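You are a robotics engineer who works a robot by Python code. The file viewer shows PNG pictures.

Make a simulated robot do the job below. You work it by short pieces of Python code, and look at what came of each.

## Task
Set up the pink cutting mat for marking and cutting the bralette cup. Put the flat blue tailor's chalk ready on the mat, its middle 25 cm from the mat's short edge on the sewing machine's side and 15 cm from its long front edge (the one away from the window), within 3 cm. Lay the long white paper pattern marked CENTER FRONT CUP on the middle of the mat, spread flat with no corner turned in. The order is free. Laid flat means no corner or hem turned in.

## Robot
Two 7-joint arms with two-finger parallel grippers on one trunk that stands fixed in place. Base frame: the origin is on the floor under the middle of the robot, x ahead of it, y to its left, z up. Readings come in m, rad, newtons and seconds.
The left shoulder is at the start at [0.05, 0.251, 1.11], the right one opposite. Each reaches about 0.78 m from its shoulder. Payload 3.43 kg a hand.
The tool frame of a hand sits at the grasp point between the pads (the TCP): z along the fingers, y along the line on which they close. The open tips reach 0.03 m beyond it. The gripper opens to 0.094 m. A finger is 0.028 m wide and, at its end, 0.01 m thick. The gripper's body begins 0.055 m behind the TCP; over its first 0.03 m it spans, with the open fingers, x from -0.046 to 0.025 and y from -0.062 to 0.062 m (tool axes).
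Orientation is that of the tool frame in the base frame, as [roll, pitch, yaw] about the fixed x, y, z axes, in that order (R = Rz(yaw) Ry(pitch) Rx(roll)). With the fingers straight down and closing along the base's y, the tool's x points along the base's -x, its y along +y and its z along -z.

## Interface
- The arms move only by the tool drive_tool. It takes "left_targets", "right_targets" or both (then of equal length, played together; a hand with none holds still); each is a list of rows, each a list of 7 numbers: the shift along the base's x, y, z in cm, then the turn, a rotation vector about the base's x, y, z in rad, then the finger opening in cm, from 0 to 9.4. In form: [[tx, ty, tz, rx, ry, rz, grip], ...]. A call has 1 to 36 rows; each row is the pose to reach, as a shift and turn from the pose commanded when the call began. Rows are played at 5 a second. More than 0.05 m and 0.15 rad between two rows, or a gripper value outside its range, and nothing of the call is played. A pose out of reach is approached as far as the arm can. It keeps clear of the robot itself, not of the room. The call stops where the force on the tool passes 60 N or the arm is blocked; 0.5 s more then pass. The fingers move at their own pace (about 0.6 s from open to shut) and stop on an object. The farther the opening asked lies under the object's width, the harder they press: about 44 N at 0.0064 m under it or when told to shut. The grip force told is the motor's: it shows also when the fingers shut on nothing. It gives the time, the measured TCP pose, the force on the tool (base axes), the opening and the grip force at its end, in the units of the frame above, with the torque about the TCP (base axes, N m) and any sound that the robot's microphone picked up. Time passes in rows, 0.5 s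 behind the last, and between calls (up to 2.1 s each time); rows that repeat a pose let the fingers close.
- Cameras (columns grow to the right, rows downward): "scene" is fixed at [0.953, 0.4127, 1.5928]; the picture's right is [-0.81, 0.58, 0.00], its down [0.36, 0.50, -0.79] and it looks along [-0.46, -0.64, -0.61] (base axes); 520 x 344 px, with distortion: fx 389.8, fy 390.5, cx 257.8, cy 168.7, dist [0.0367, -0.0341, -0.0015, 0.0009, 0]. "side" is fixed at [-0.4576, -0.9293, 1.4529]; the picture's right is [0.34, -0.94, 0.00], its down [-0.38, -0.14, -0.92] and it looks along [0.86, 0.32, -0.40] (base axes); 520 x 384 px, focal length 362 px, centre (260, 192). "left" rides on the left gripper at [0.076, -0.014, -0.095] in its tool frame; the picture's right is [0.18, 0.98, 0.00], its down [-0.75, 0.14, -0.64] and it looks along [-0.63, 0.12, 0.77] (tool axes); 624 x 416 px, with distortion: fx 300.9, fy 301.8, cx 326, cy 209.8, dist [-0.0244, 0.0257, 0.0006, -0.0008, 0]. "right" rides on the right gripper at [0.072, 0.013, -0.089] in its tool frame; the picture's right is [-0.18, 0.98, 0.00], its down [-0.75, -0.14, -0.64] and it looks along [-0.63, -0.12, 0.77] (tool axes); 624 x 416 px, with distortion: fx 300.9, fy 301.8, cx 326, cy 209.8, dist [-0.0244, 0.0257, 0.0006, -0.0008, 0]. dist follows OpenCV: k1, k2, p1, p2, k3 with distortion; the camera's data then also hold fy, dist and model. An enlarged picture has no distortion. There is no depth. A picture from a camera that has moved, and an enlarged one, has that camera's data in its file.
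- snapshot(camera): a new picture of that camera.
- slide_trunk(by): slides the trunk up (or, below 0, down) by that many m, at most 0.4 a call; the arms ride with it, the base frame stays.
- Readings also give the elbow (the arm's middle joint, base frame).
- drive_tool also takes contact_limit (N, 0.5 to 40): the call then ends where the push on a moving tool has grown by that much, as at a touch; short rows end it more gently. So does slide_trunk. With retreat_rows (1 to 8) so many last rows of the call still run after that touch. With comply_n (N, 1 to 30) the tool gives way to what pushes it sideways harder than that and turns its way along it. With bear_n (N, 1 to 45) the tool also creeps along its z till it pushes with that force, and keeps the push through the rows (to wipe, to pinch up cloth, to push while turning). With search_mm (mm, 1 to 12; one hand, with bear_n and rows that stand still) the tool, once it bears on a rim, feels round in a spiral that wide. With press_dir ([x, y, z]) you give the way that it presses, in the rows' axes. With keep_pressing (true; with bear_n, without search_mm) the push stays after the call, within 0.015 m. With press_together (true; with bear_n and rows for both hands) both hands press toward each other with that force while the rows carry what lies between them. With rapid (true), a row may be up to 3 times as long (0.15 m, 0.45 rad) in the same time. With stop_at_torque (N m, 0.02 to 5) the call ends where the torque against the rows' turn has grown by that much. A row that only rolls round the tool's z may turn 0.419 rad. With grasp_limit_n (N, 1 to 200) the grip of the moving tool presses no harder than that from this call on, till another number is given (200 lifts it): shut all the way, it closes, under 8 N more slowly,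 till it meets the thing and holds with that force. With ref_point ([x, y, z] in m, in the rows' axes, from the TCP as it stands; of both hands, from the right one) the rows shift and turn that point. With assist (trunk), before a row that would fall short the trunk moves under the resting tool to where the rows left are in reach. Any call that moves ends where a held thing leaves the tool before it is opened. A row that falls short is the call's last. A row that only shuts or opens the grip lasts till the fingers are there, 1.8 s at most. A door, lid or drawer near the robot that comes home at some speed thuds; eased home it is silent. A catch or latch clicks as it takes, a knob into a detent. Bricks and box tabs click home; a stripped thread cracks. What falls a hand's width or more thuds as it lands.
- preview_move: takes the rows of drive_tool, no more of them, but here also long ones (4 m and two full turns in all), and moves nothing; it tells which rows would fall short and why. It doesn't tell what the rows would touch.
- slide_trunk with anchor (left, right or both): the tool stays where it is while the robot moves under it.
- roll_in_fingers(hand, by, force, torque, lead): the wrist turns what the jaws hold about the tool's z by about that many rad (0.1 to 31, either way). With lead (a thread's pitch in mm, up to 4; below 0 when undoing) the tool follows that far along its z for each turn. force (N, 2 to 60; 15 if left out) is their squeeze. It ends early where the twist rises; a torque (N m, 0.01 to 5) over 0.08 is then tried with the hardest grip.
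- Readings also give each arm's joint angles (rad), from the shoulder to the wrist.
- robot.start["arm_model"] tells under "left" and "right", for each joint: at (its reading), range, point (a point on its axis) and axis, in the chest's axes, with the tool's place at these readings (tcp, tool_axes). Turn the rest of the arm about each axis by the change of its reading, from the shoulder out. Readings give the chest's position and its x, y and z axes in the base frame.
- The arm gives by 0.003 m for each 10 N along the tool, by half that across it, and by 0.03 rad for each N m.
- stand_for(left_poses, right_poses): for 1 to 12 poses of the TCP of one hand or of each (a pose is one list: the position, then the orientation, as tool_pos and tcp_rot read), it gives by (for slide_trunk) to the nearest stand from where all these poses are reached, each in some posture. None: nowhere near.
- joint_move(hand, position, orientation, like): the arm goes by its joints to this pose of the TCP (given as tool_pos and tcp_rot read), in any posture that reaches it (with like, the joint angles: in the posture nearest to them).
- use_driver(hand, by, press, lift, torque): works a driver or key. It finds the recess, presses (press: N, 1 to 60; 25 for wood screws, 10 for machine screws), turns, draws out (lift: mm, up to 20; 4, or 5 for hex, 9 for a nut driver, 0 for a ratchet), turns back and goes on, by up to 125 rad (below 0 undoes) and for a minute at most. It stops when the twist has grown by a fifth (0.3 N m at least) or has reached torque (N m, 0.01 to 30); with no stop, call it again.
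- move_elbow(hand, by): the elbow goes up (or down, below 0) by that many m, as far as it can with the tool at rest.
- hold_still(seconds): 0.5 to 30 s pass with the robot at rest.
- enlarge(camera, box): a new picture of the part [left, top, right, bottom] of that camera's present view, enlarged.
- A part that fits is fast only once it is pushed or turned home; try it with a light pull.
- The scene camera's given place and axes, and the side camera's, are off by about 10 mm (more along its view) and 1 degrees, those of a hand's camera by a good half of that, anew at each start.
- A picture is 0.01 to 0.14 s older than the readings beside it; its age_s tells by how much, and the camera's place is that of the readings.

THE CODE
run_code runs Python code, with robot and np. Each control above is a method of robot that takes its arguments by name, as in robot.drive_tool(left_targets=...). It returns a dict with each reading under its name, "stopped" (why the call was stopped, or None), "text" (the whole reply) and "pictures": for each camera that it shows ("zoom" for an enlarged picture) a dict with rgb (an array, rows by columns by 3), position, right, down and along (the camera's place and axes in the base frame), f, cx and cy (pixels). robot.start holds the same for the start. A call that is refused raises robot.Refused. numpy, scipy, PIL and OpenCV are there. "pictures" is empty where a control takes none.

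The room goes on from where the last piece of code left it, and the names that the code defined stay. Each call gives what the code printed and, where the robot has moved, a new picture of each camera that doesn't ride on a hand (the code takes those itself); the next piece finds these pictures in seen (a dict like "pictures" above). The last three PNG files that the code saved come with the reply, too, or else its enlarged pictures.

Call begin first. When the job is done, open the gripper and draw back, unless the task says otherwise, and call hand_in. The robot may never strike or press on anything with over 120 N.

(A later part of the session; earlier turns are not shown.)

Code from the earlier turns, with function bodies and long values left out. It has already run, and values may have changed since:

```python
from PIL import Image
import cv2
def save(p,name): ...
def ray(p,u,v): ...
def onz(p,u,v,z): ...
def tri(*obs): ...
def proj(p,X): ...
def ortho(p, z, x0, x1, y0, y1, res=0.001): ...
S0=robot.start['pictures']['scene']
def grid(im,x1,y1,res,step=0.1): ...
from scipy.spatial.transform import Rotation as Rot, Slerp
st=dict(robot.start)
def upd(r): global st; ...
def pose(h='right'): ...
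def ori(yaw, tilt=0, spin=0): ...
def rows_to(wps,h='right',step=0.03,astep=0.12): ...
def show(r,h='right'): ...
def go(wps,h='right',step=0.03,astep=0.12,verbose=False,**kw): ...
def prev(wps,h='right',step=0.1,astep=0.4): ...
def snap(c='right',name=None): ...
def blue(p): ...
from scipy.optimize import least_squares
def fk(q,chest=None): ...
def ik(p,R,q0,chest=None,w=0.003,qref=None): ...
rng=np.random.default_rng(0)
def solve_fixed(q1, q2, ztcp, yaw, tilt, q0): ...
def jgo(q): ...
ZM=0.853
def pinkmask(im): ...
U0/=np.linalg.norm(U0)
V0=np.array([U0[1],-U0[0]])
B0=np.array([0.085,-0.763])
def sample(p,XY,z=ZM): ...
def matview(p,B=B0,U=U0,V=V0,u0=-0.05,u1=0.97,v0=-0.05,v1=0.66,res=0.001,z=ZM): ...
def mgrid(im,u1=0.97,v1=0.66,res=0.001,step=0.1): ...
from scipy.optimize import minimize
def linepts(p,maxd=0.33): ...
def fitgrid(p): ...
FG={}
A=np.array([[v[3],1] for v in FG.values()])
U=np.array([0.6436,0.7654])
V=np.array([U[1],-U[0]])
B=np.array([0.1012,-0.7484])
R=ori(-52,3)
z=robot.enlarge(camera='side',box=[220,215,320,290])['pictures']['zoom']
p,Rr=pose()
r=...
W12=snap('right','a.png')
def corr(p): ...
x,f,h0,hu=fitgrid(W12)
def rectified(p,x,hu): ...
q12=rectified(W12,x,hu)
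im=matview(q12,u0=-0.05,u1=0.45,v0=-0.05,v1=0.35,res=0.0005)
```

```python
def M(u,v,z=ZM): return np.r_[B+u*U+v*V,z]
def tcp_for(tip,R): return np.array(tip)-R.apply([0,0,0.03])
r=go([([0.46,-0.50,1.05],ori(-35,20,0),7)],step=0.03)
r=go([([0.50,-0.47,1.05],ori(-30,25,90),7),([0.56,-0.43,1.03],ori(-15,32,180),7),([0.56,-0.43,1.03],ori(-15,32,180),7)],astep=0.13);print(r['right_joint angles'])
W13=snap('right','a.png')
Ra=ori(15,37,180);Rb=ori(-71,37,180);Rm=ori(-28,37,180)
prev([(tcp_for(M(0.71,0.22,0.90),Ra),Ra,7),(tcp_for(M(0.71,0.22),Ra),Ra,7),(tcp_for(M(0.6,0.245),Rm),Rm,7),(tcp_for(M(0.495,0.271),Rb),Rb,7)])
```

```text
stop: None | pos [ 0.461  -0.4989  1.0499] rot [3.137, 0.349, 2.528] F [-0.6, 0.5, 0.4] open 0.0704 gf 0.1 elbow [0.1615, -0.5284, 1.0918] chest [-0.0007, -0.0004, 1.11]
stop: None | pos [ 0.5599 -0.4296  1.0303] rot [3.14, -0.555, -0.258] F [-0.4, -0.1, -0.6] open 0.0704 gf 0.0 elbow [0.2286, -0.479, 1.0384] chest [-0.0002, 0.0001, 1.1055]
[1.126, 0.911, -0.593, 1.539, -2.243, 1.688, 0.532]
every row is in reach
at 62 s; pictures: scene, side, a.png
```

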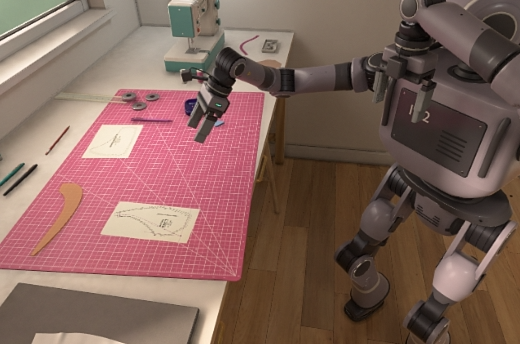

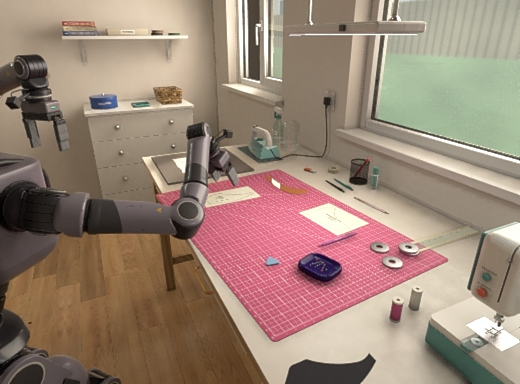

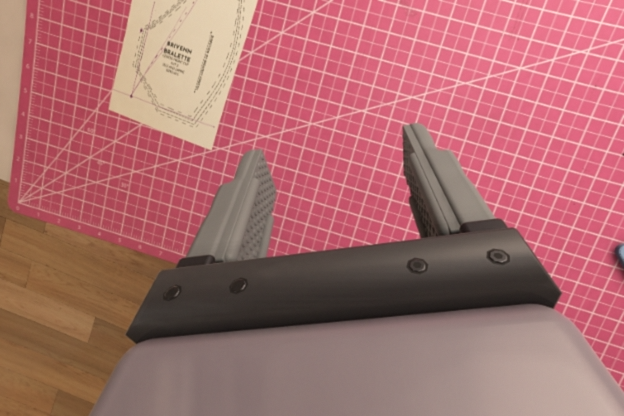

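```python
L,Wd=0.9144,0.6096
def adj(p,x):
    q=dict(p);Rx=Rot.from_rotvec(x[:3])
    for k in('right','down','along'):q[k]=Rx.apply(p[k])
    q['position']=np.array(p['position'])+x[3:];return q
def old(u,v): return np.r_[B0+u*U0+v*V0,ZM]
px=proj(S0,[old(-0.022,-0.009),old(0.917,0.001),old(0.917,0.603),old(-0.014,0.603)])
tgt=np.array([M(0,0),M(L,0),M(L,Wd),M(0,Wd)])
xs=least_squares(lambda x:(proj(adj(S0,x),tgt)-px).ravel(),np.zeros(6));print(xs.x,xs.fun);XS=xs.x
def ridge(p):
    im=np.asarray(p['rgb']).astype(np.float32);g=cv2.GaussianBlur(im[...,1],(0,0),0.6)
    op=cv2.morphologyEx(g,cv2.MORPH_OPEN,np.ones((7,7),np.uint8));th=(g-op)/(op+20)
    med=cv2.medianBlur(np.asarray(p['rgb']).astype(np.uint8),9);m=cv2.erode((pinkmask(med)&(med[...,0]>130)).astype(np.uint8),np.ones((7,7),np.uint8))>0
    vs,us=np.nonzero(m&(th>0.12));return us,vs,th[vs,us]
def touv(p,us,vs,z=ZM):
    K=np.array([[p['f'],0,p['cx']],[0,p.get('fy',p['f']),p['cy']],[0,0,1.]])
    xy=cv2.undistortPoints(np.c_[us,vs].astype(float).reshape(-1,1,2),K,np.array(p.get('dist',np.zeros(5)),float))[:,0]
    D=np.c_[xy,np.ones(len(xy))]@np.array([p['right'],p['down'],p['along']])
    P=(p['position']+D*((z-p['position'][2])/D[:,2])[:,None])[:,:2]-B
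    return np.c_[P@U,P@V]
def refine(ps,x0):
    R_=[ridge(p) for p in ps]
    def sc(x):
        s=0
        for p,(us,vs,w) in zip(ps,R_):
            q=(touv(adj(p,x),us,vs)-0.0127)/0.0254
            s-=(w[:,None]*(np.cos(2*np.pi*q)+0.7*np.cos(4*np.pi*q))).sum()/w.sum()
        return s/len(ps)
    o=minimize(sc,x0,method='Nelder-Mead',options=dict(initial_simplex=np.vstack([x0]+[x0+0.002*e for e in np.eye(6)]),xatol=2e-5,fatol=1e-5,maxfev=1500))
    print('score',sc(x0),o.fun);return o.x
def zoom(c,box): return robot.enlarge(camera=c,box=box)['pictures']['zoom']
za=zoom('scene',[80,170,250,285]);zb=zoom('scene',[90,85,270,200]);zc=zoom('scene',[0,170,170,285])
XS=refine([za,zb,zc],XS);print(XS)
def mv(p,**k): return matview(p,B,U,V,**k)
def full(ps):
    out=None
    for p in ps:
        im=mv(p)
        out=im if out is None else np.where((im.min(2,keepdims=True)>12),im,out)
    return out
Image.fromarray(mgrid(full([adj(p,XS) for p in(seen['scene'],zc,zb,za)]))).save('a.png')
```

```text
[ 0.0003 -0.0203  0.001   0.0055  0.0053  0.0041] [ 0.0788 -0.1507  0.0082  0.1234  0.0379 -0.1522 -0.1622  0.1955]
score -0.7681705659742751 -1.0244781023256397
[-0.0012 -0.017  -0.0008  0.0102  0.0031  0.0015]
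at 62 s; pictures: a.png
```

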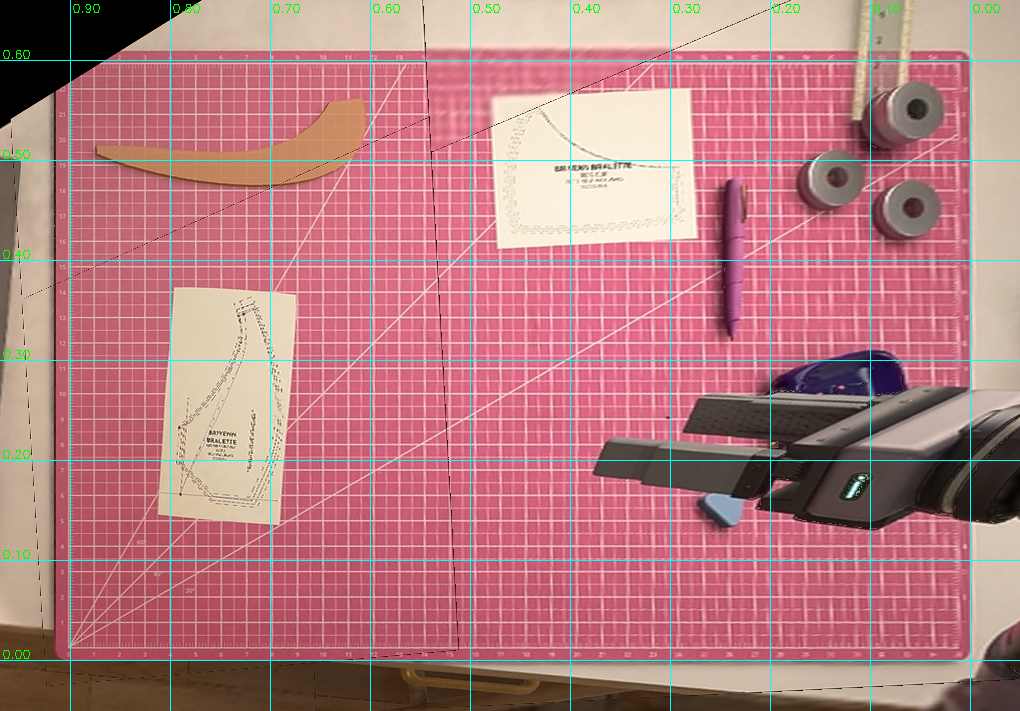

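```python
Ra=ori(14,37,180)
tipA=M(0.728,0.218)
prev([(tcp_for(tipA+[0,0,0.05],Ra),Ra,7),(tcp_for(tipA,Ra),Ra,7)])
r=go([(tcp_for(tipA+[0,0,0.07],Ra),Ra,7),(tcp_for(tipA+[0,0,0.03],Ra),Ra,7),(tcp_for(tipA+[0,0,0.03],Ra),Ra,7),(tcp_for(tipA+[0,0,0.03],Ra),Ra,7)],step=0.02);print(r['right_joint angles'])
W14=snap('right','a.png')
save(zoom('scene',[70,130,250,260]),'b.png')
save(zoom('side',[160,130,300,235]),'c.png')
```

```text
every row is in reach
stop: None | pos [ 0.7195 -0.3371  0.9076] rot [-3.135, -0.648, 0.24] F [1.1, -1.0, 0.4] open 0.0704 gf 0.0 elbow [0.3201, -0.355, 1.0346] chest [-0.0003, 0.0002, 1.1054]
[1.265, 0.401, -0.724, 0.592, -2.169, 1.066, -0.258]
at 65 s; pictures: scene, side, a.png, b.png, c.png
```

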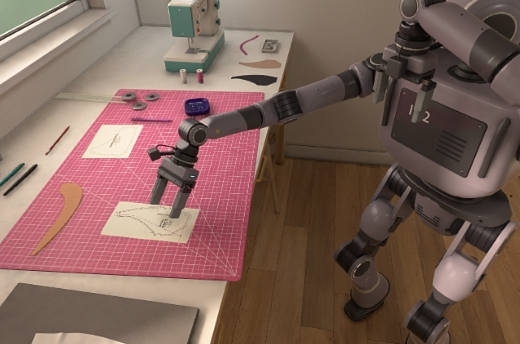

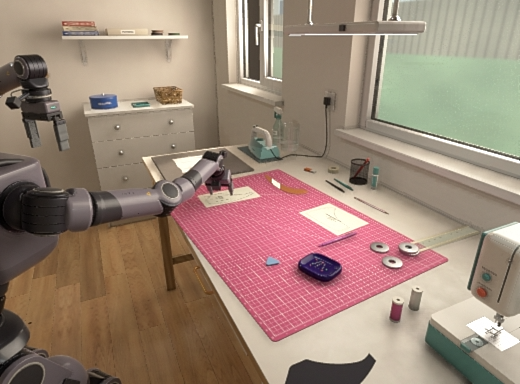

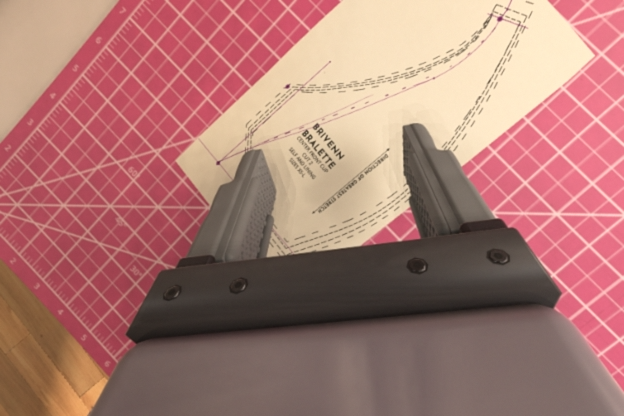

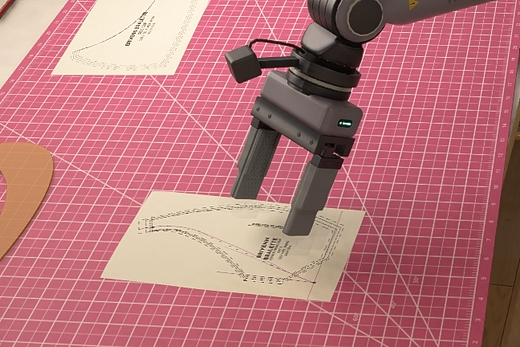

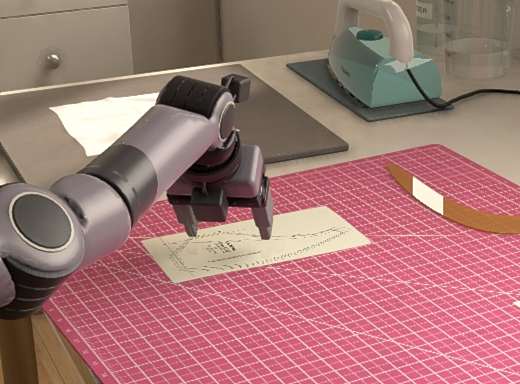

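```python
tipA=M(0.733,0.220)
r=go([(tcp_for(tipA+[0,0,0.018],Ra),Ra,7)]*2,step=0.005)
r=go([(tcp_for(tipA+[0,0,0.0],Ra),Ra,7)],step=0.0015,contact_limit=3);print(r['right_wrist_torque'],r['right_joint angles'])
p,Rr=pose();print('tip',p+Rr.apply([0,0,0.03]))
r=upd(robot.hold_still(seconds=1));show(r);print(r['right_wrist_torque'])
W15=snap('right','a.png')
save(zoom('scene',[90,170,220,260]),'b.png')
```

```text
stop: None | pos [ 0.7235 -0.3325  0.8939] rot [3.131, -0.645, 0.25] F [0.0, -0.8, -1.1] open 0.0704 gf 0.0 elbow [0.325, -0.346, 1.0331] chest [-0.0002, 0.0001, 1.1054]
stop: stopped in row 9 (right hand): the force on the tool changed by as much as was asked; the commanded pose now lies on the row's line, as far along as the tool got | pos [ 0.7232 -0.3334  0.8863] rot [3.139, -0.651, 0.243] F [-0.1, 0.8, 0.9] open 0.0704 gf 0.0 elbow [0.3193, -0.3453, 1.0327] chest [-0.0003, 0.0002, 1.1053]
[0.03, 0.01, -0.02] [1.257, 0.368, -0.733, 0.525, -2.166, 1.011, -0.286]
tip [ 0.7409 -0.3291  0.8624]
stop: None | pos [ 0.7232 -0.3334  0.8864] rot [3.139, -0.651, 0.243] F [0.4, -0.4, 0.4] open 0.0704 gf 0.0 elbow [0.3193, -0.3453, 1.0327] chest [-0.0002, 0.0001, 1.1054]
[0.01, -0.01, -0.01]
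at 69 s; pictures: scene, side, a.png, b.png
```

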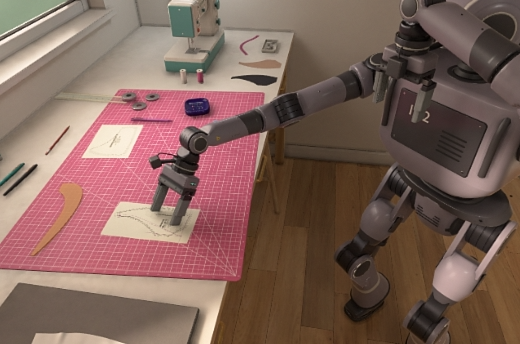

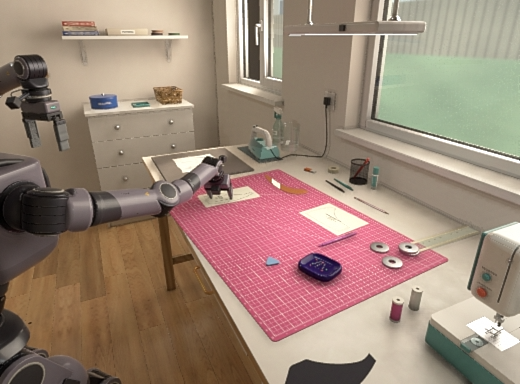

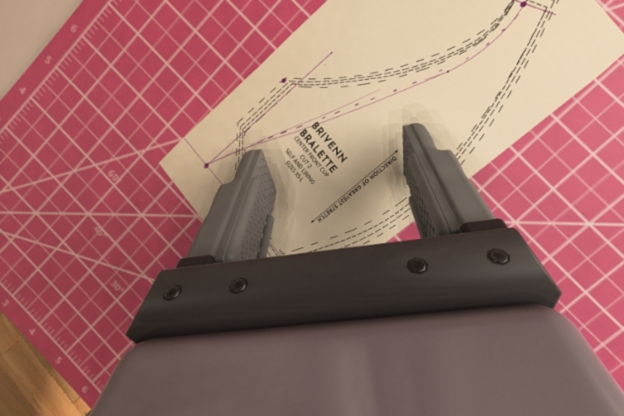

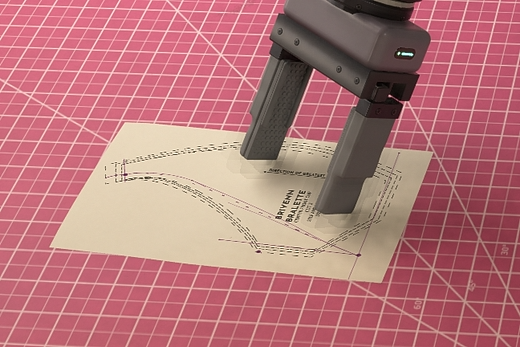

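```python
def slide(duv,dyaw,n,bear=4,g=7,pre=4,post=2,**kw):
    p,Rr=pose();ref=Rr.apply([0,0,0.03])
    d=duv[0]*U+duv[1]*V
    rows=[[0,0,0,0,0,0,g]]*pre
    for i in range(1,n+1):
        t=i/n;rows.append([float(d[0]*100*t),float(d[1]*100*t),0,0,0,float(np.radians(dyaw)*t),g])
    rows+=[rows[-1]]*post
    r=upd(robot.drive_tool(right_targets=rows,bear_n=bear,press_dir=[0,0,-1],ref_point=[float(x) for x in ref],**kw));show(r)
    p,Rr=pose();t=p+Rr.apply([0,0,0.03]);print('tip uv',(t[:2]-B)@U,(t[:2]-B)@V,t[2],'torque',r['right_wrist_torque'],r['right_joint angles'])
    return r
r=slide((-0.03,0.005),0,8);print(r['text'][-400:])
W16=snap('right','a.png')
save(zoom('scene',[90,160,220,250]),'b.png')
```

```text
stop: None | pos [ 0.7079 -0.358   0.8865] rot [3.141, -0.656, 0.245] F [0.7, 1.8, 4.2] open 0.0704 gf 0.1 elbow [0.3079, -0.3736, 1.0191] chest [-0.0005, 0.0004, 1.1054]
tip uv 0.7040962878373366 0.22385203508156323 0.8627268530019424 torque [0.04, -0.06, -0.02] [1.192, 0.469, -0.719, 0.668, -2.142, 1.042, -0.271]
06, -0.02]
right_opening: 0.0704
right_gripper_force: 0.1
right_joint angles: [1.192, 0.469, -0.719, 0.668, -2.142, 1.042, -0.271]
right_elbow: [0.3079, -0.3736, 1.0191]
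right joints allow a turn about the tool's z of: [3.491, -2.793]
trunk travel left (down, up): [-0.321, 0.111]
chest position: [-0.0005, 0.0004, 1.1054]
chest axes: [[1.0, 0.0, 0.0004], [0.0, 1.0, -0.0004], [-0.0004, 0.0004, 1.0]]
at 72 s; pictures: scene, side, a.png, b.png
```

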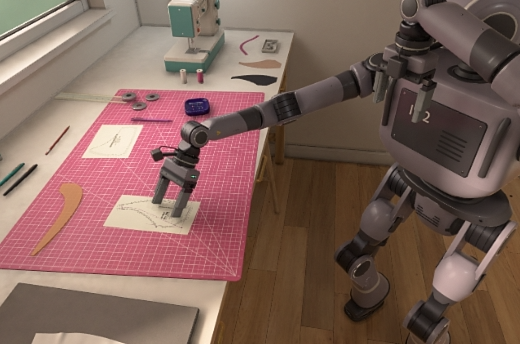

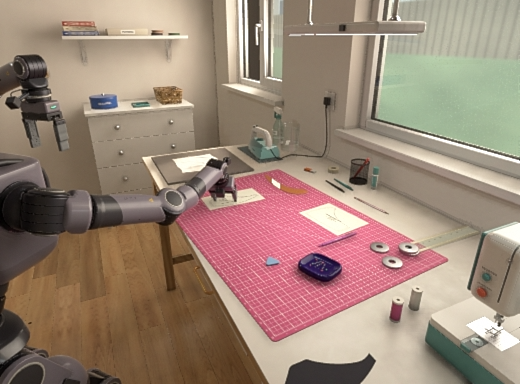

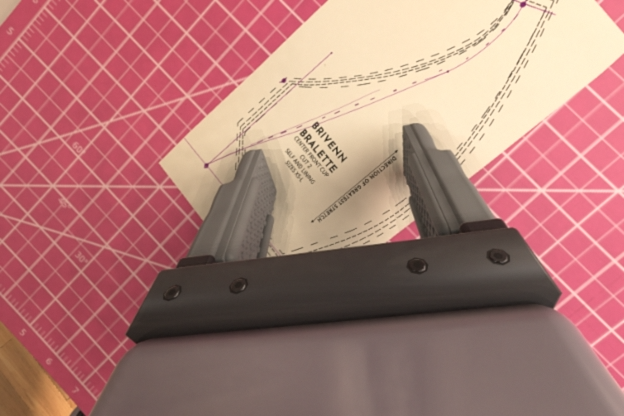

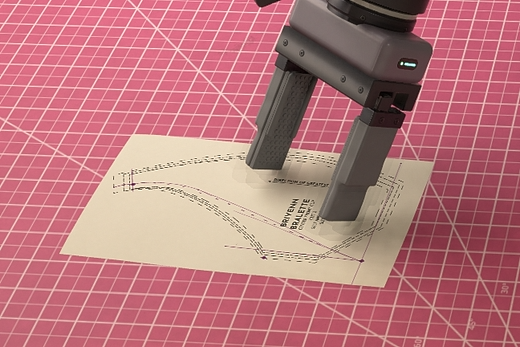

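```python
r=slide((-0.084,0.011),-40,26,pre=2)
W17=snap('right','a.png')
save(zoom('scene',[80,130,240,240]),'b.png')
```

```text
stop: None | pos [ 0.6628 -0.4185  0.8877] rot [-3.139, -0.649, -0.449] F [-0.4, 1.9, 3.3] open 0.0703 gf 0.1 elbow [0.2785, -0.4099, 0.9971] chest [-0.0005, 0.0004, 1.1054]
tip uv 0.6185155059102578 0.23507347023736383 0.8637994227239424 torque [-0.08, 0.05, -0.02] [1.073, 0.616, -0.78, 1.04, -2.567, 1.232, 0.691]
at 79 s; pictures: scene, side, a.png, b.png
```

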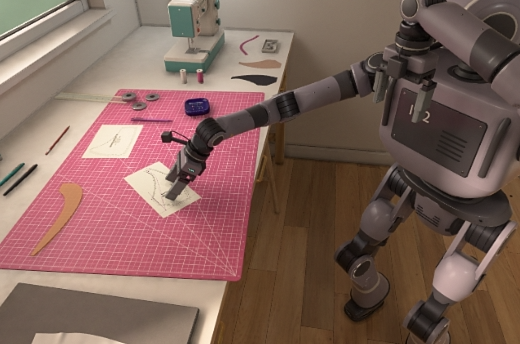

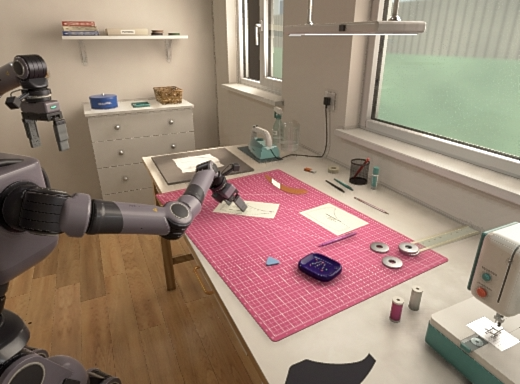

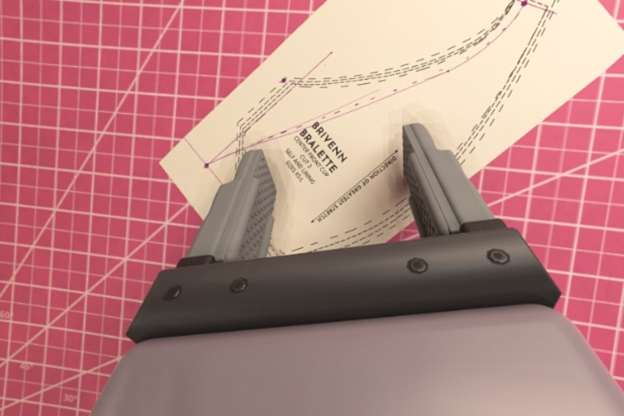

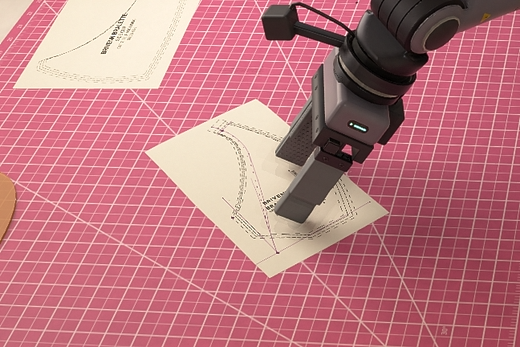

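```python
q=np.array(st['right_joint angles']);wps=[]
for u,v,y in [(0.58,0.248,-49),(0.545,0.262,-72),(0.491,0.292,-72)]:
    R=ori(y,37,180);p=tcp_for(M(u,v,0.863),R);q,e=ik(p,R,q);print(q.round(2),round(e,4),fk(q)[2][3],fk(q)[2][5]);wps.append((p,R,7))
prev(wps,step=0.02,astep=0.1)
```

```text
[ 1.13  0.55 -0.8   0.91 -2.74  1.37  1.03] 0.0 [ 0.2921 -0.3941  1.0075] [ 0.5775 -0.3642  1.0388]
[ 1.31  0.39 -0.88  0.46 -2.81  1.39  1.28] 0.0001 [ 0.3238 -0.3507  1.0441] [ 0.6114 -0.374   1.0388]
[ 1.34  0.45 -0.87  0.34 -2.79  1.27  1.17] 0.0001 [ 0.3197 -0.3664  1.0544] [ 0.5997 -0.4346  1.0387]
every row is in reach
at 79 s; pictures: scene, side
```

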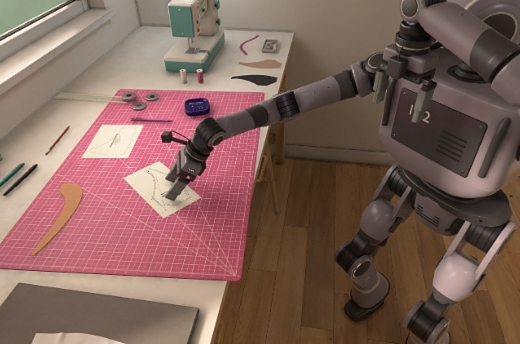

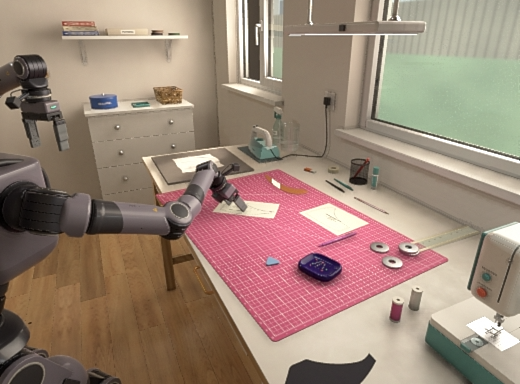

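```python
r=slide((-0.095,0.018),-45,30,pre=2)
W18=snap('right','a.png')
zb=zoom('scene',[70,105,250,225]);save(zb,'b.png')
Image.fromarray(mgrid(full([adj(p,XS) for p in(snap('scene'),zb)]))).save('c.png')
```

```text
stop: None | pos [ 0.6266 -0.492   0.8856] rot [3.141, -0.647, -1.239] F [0.2, -0.6, 3.4] open 0.0703 gf 0.0 elbow [0.3016, -0.3855, 1.0188] chest [-0.0004, 0.0004, 1.1054]
tip uv 0.5250855245837579 0.25262567952368997 0.8616631310237174 torque [-0.04, -0.05, 0.05] [1.185, 0.517, -0.799, 0.747, -2.836, 1.496, 1.286]
at 86 s; pictures: scene, side, a.png, b.png, c.png
```

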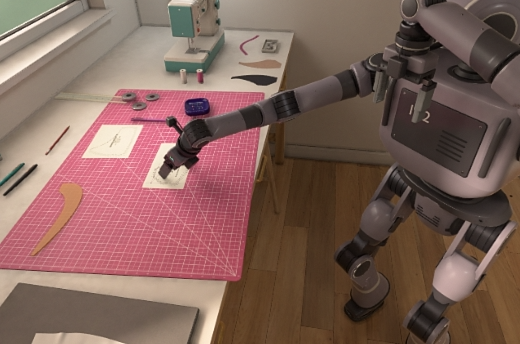

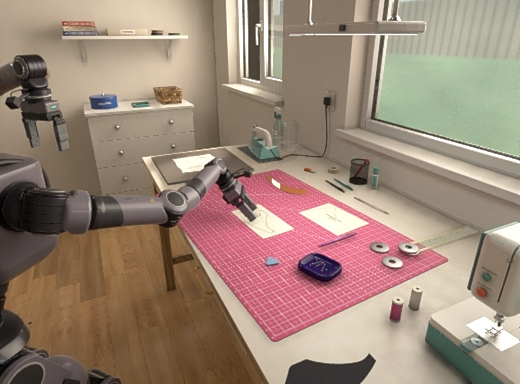

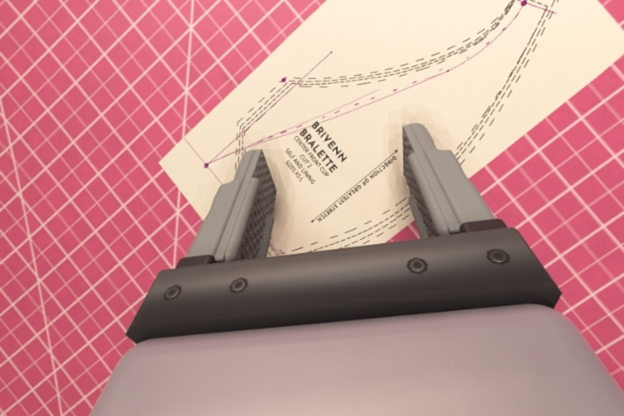

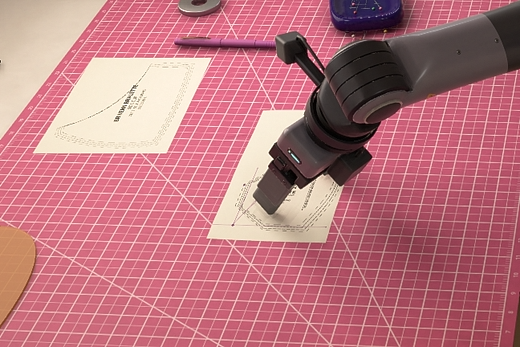

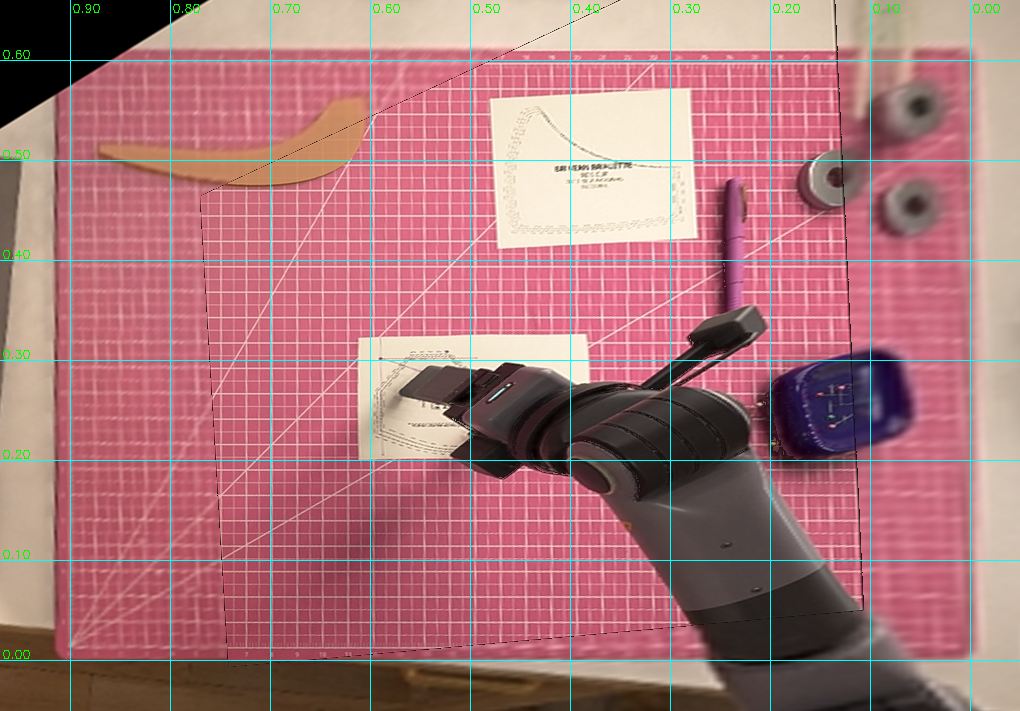

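```python
p,Rr=pose();d=np.r_[-0.040*U+0.042*V,0]
prev([(p+d,Rr,7)],step=0.01)
r=slide((-0.040,0.042),0,16,pre=2)
W19=snap('right','a.png')
zb=zoom('scene',[70,105,250,225]);save(zb,'b.png')
Image.fromarray(mgrid(full([adj(p,XS) for p in(snap('scene'),zb)]))).save('c.png')
```

```text
every row is in reach
stop: None | pos [ 0.6325 -0.5498  0.8863] rot [3.141, -0.647, -1.237] F [-0.5, 1.6, 3.6] open 0.0703 gf 0.0 elbow [0.3138, -0.3747, 1.0461] chest [-0.0006, 0.0004, 1.1054]
tip uv 0.4846736703030785 0.29436020945499963 0.8623631310237173 torque [-0.01, -0.01, 0.01] [1.307, 0.476, -0.81, 0.393, -2.824, 1.279, 1.145]
at 90 s; pictures: scene, side, a.png, b.png, c.png
```

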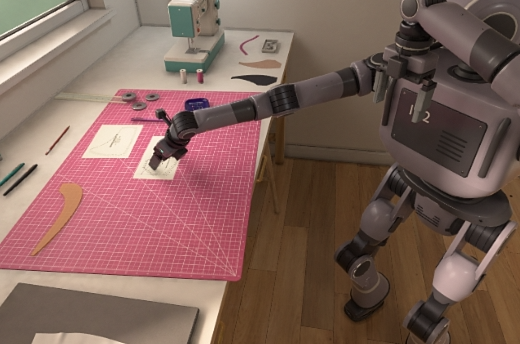

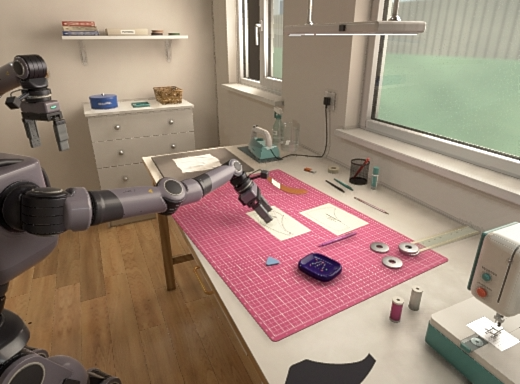

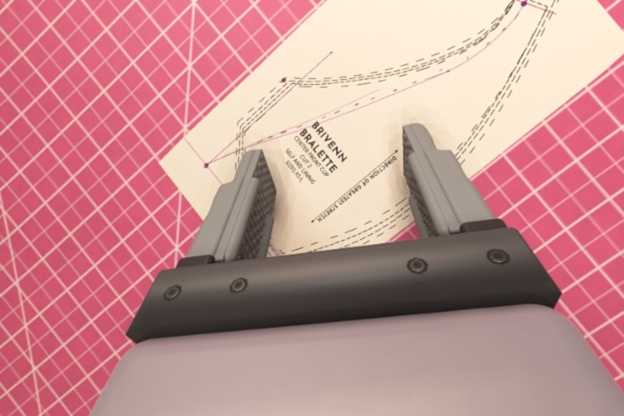

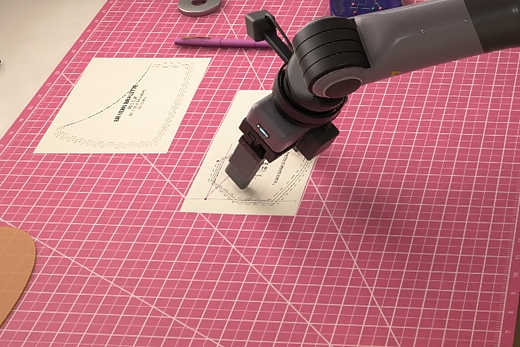

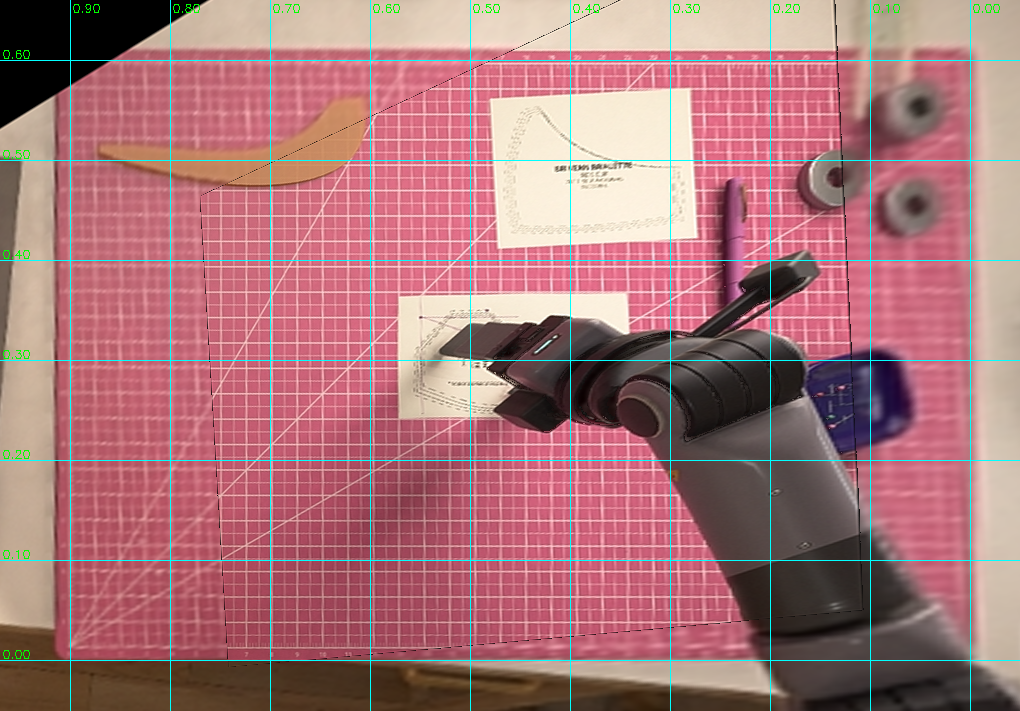

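```python
p,Rr=pose()
r=go([(p+[0,0,0.012],Rr,7)],step=0.003)
r=go([(p+[0,0,0.05],Rr,7),(p+[-0.04,0.02,0.12],ori(-55,30,180),9.4),(p+[-0.04,0.02,0.12],ori(-55,30,180),9.4)],step=0.02);print(r['right_joint angles'])
W20=snap('right','a.png')
wp=[([0.46,-0.45,1.05],ori(-30,15,180),9.4),([0.34,-0.36,1.07],ori(-20,8,180),9.4)]
prev(wp)
r=go(wp+[wp[-1]],step=0.025);print(r['right_joint angles'])
za=zoom('scene',[80,170,250,285]);zb=zoom('scene',[70,85,270,218]);zc=zoom('scene',[0,170,170,285])
Image.fromarray(mgrid(full([adj(p,XS) for p in(snap('scene'),zc,za,zb)]))).save('b.png')
save(zoom('side',[230,190,350,280]),'c.png')
```

```text
stop: None | pos [ 0.6327 -0.5501  0.8963] rot [3.141, -0.647, -1.237] F [0.5, -0.6, -0.1] open 0.0704 gf 0.1 elbow [0.3111, -0.3813, 1.0531] chest [0.0006, 0.0002, 1.1036]
stop: None | pos [ 0.5919 -0.5295  1.007 ] rot [3.14, -0.525, -0.961] F [-1.1, 1.2, 0.5] open 0.0942 gf 0.0 elbow [0.2605, -0.4645, 1.0942] chest [-0.0006, 0.0001, 1.1065]
[1.471, 0.85, -1.11, 1.012, -2.295, 1.585, 1.0]
every row is in reach
stop: None | pos [ 0.3396 -0.3609  1.0685] rot [3.14, -0.139, -0.349] F [-1.4, 0.8, 0.6] open 0.0942 gf 0.1 elbow [0.1414, -0.533, 1.1147] chest [-0.0002, -0.0008, 1.1058]
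[1.538, 1.311, -0.96, 2.119, -1.395, 2.012, 1.169]
at 97 s; pictures: scene, side, a.png, b.png, c.png
```

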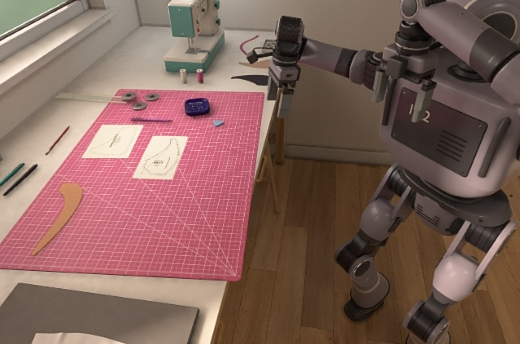

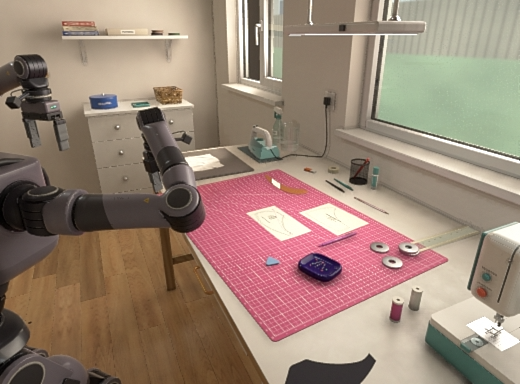

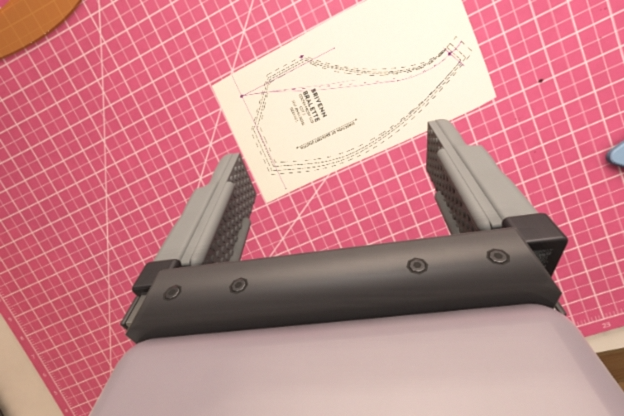

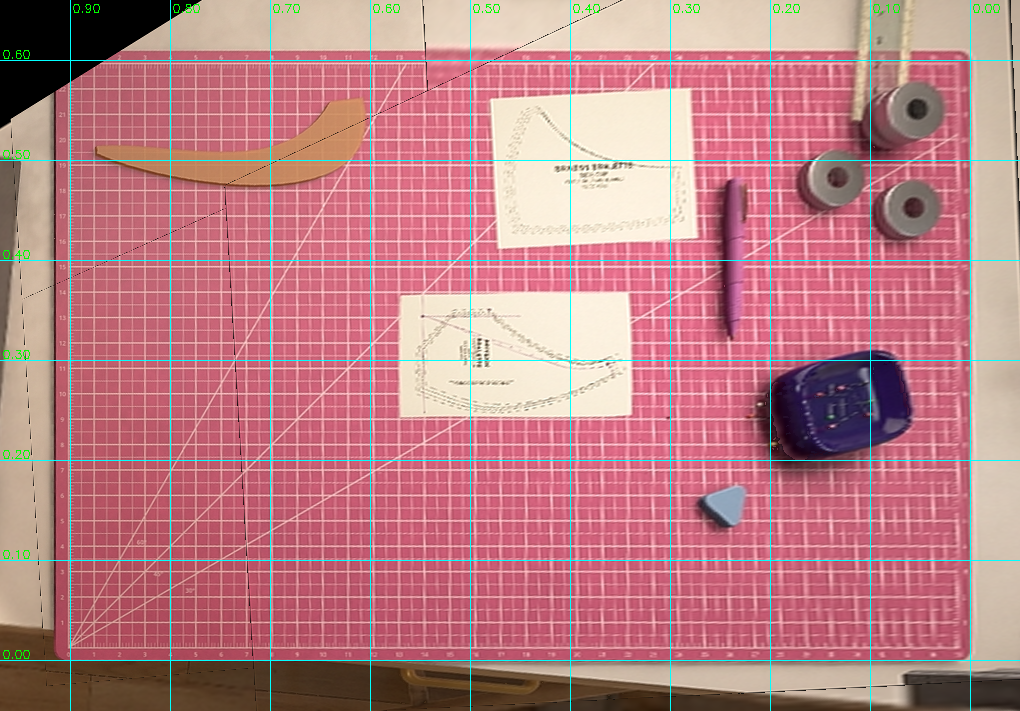

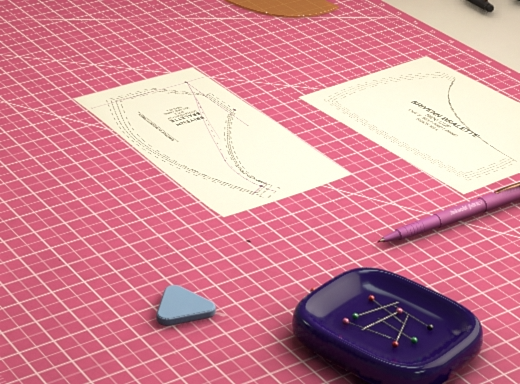

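Request:
hand_in()

```text
Handed in.
```

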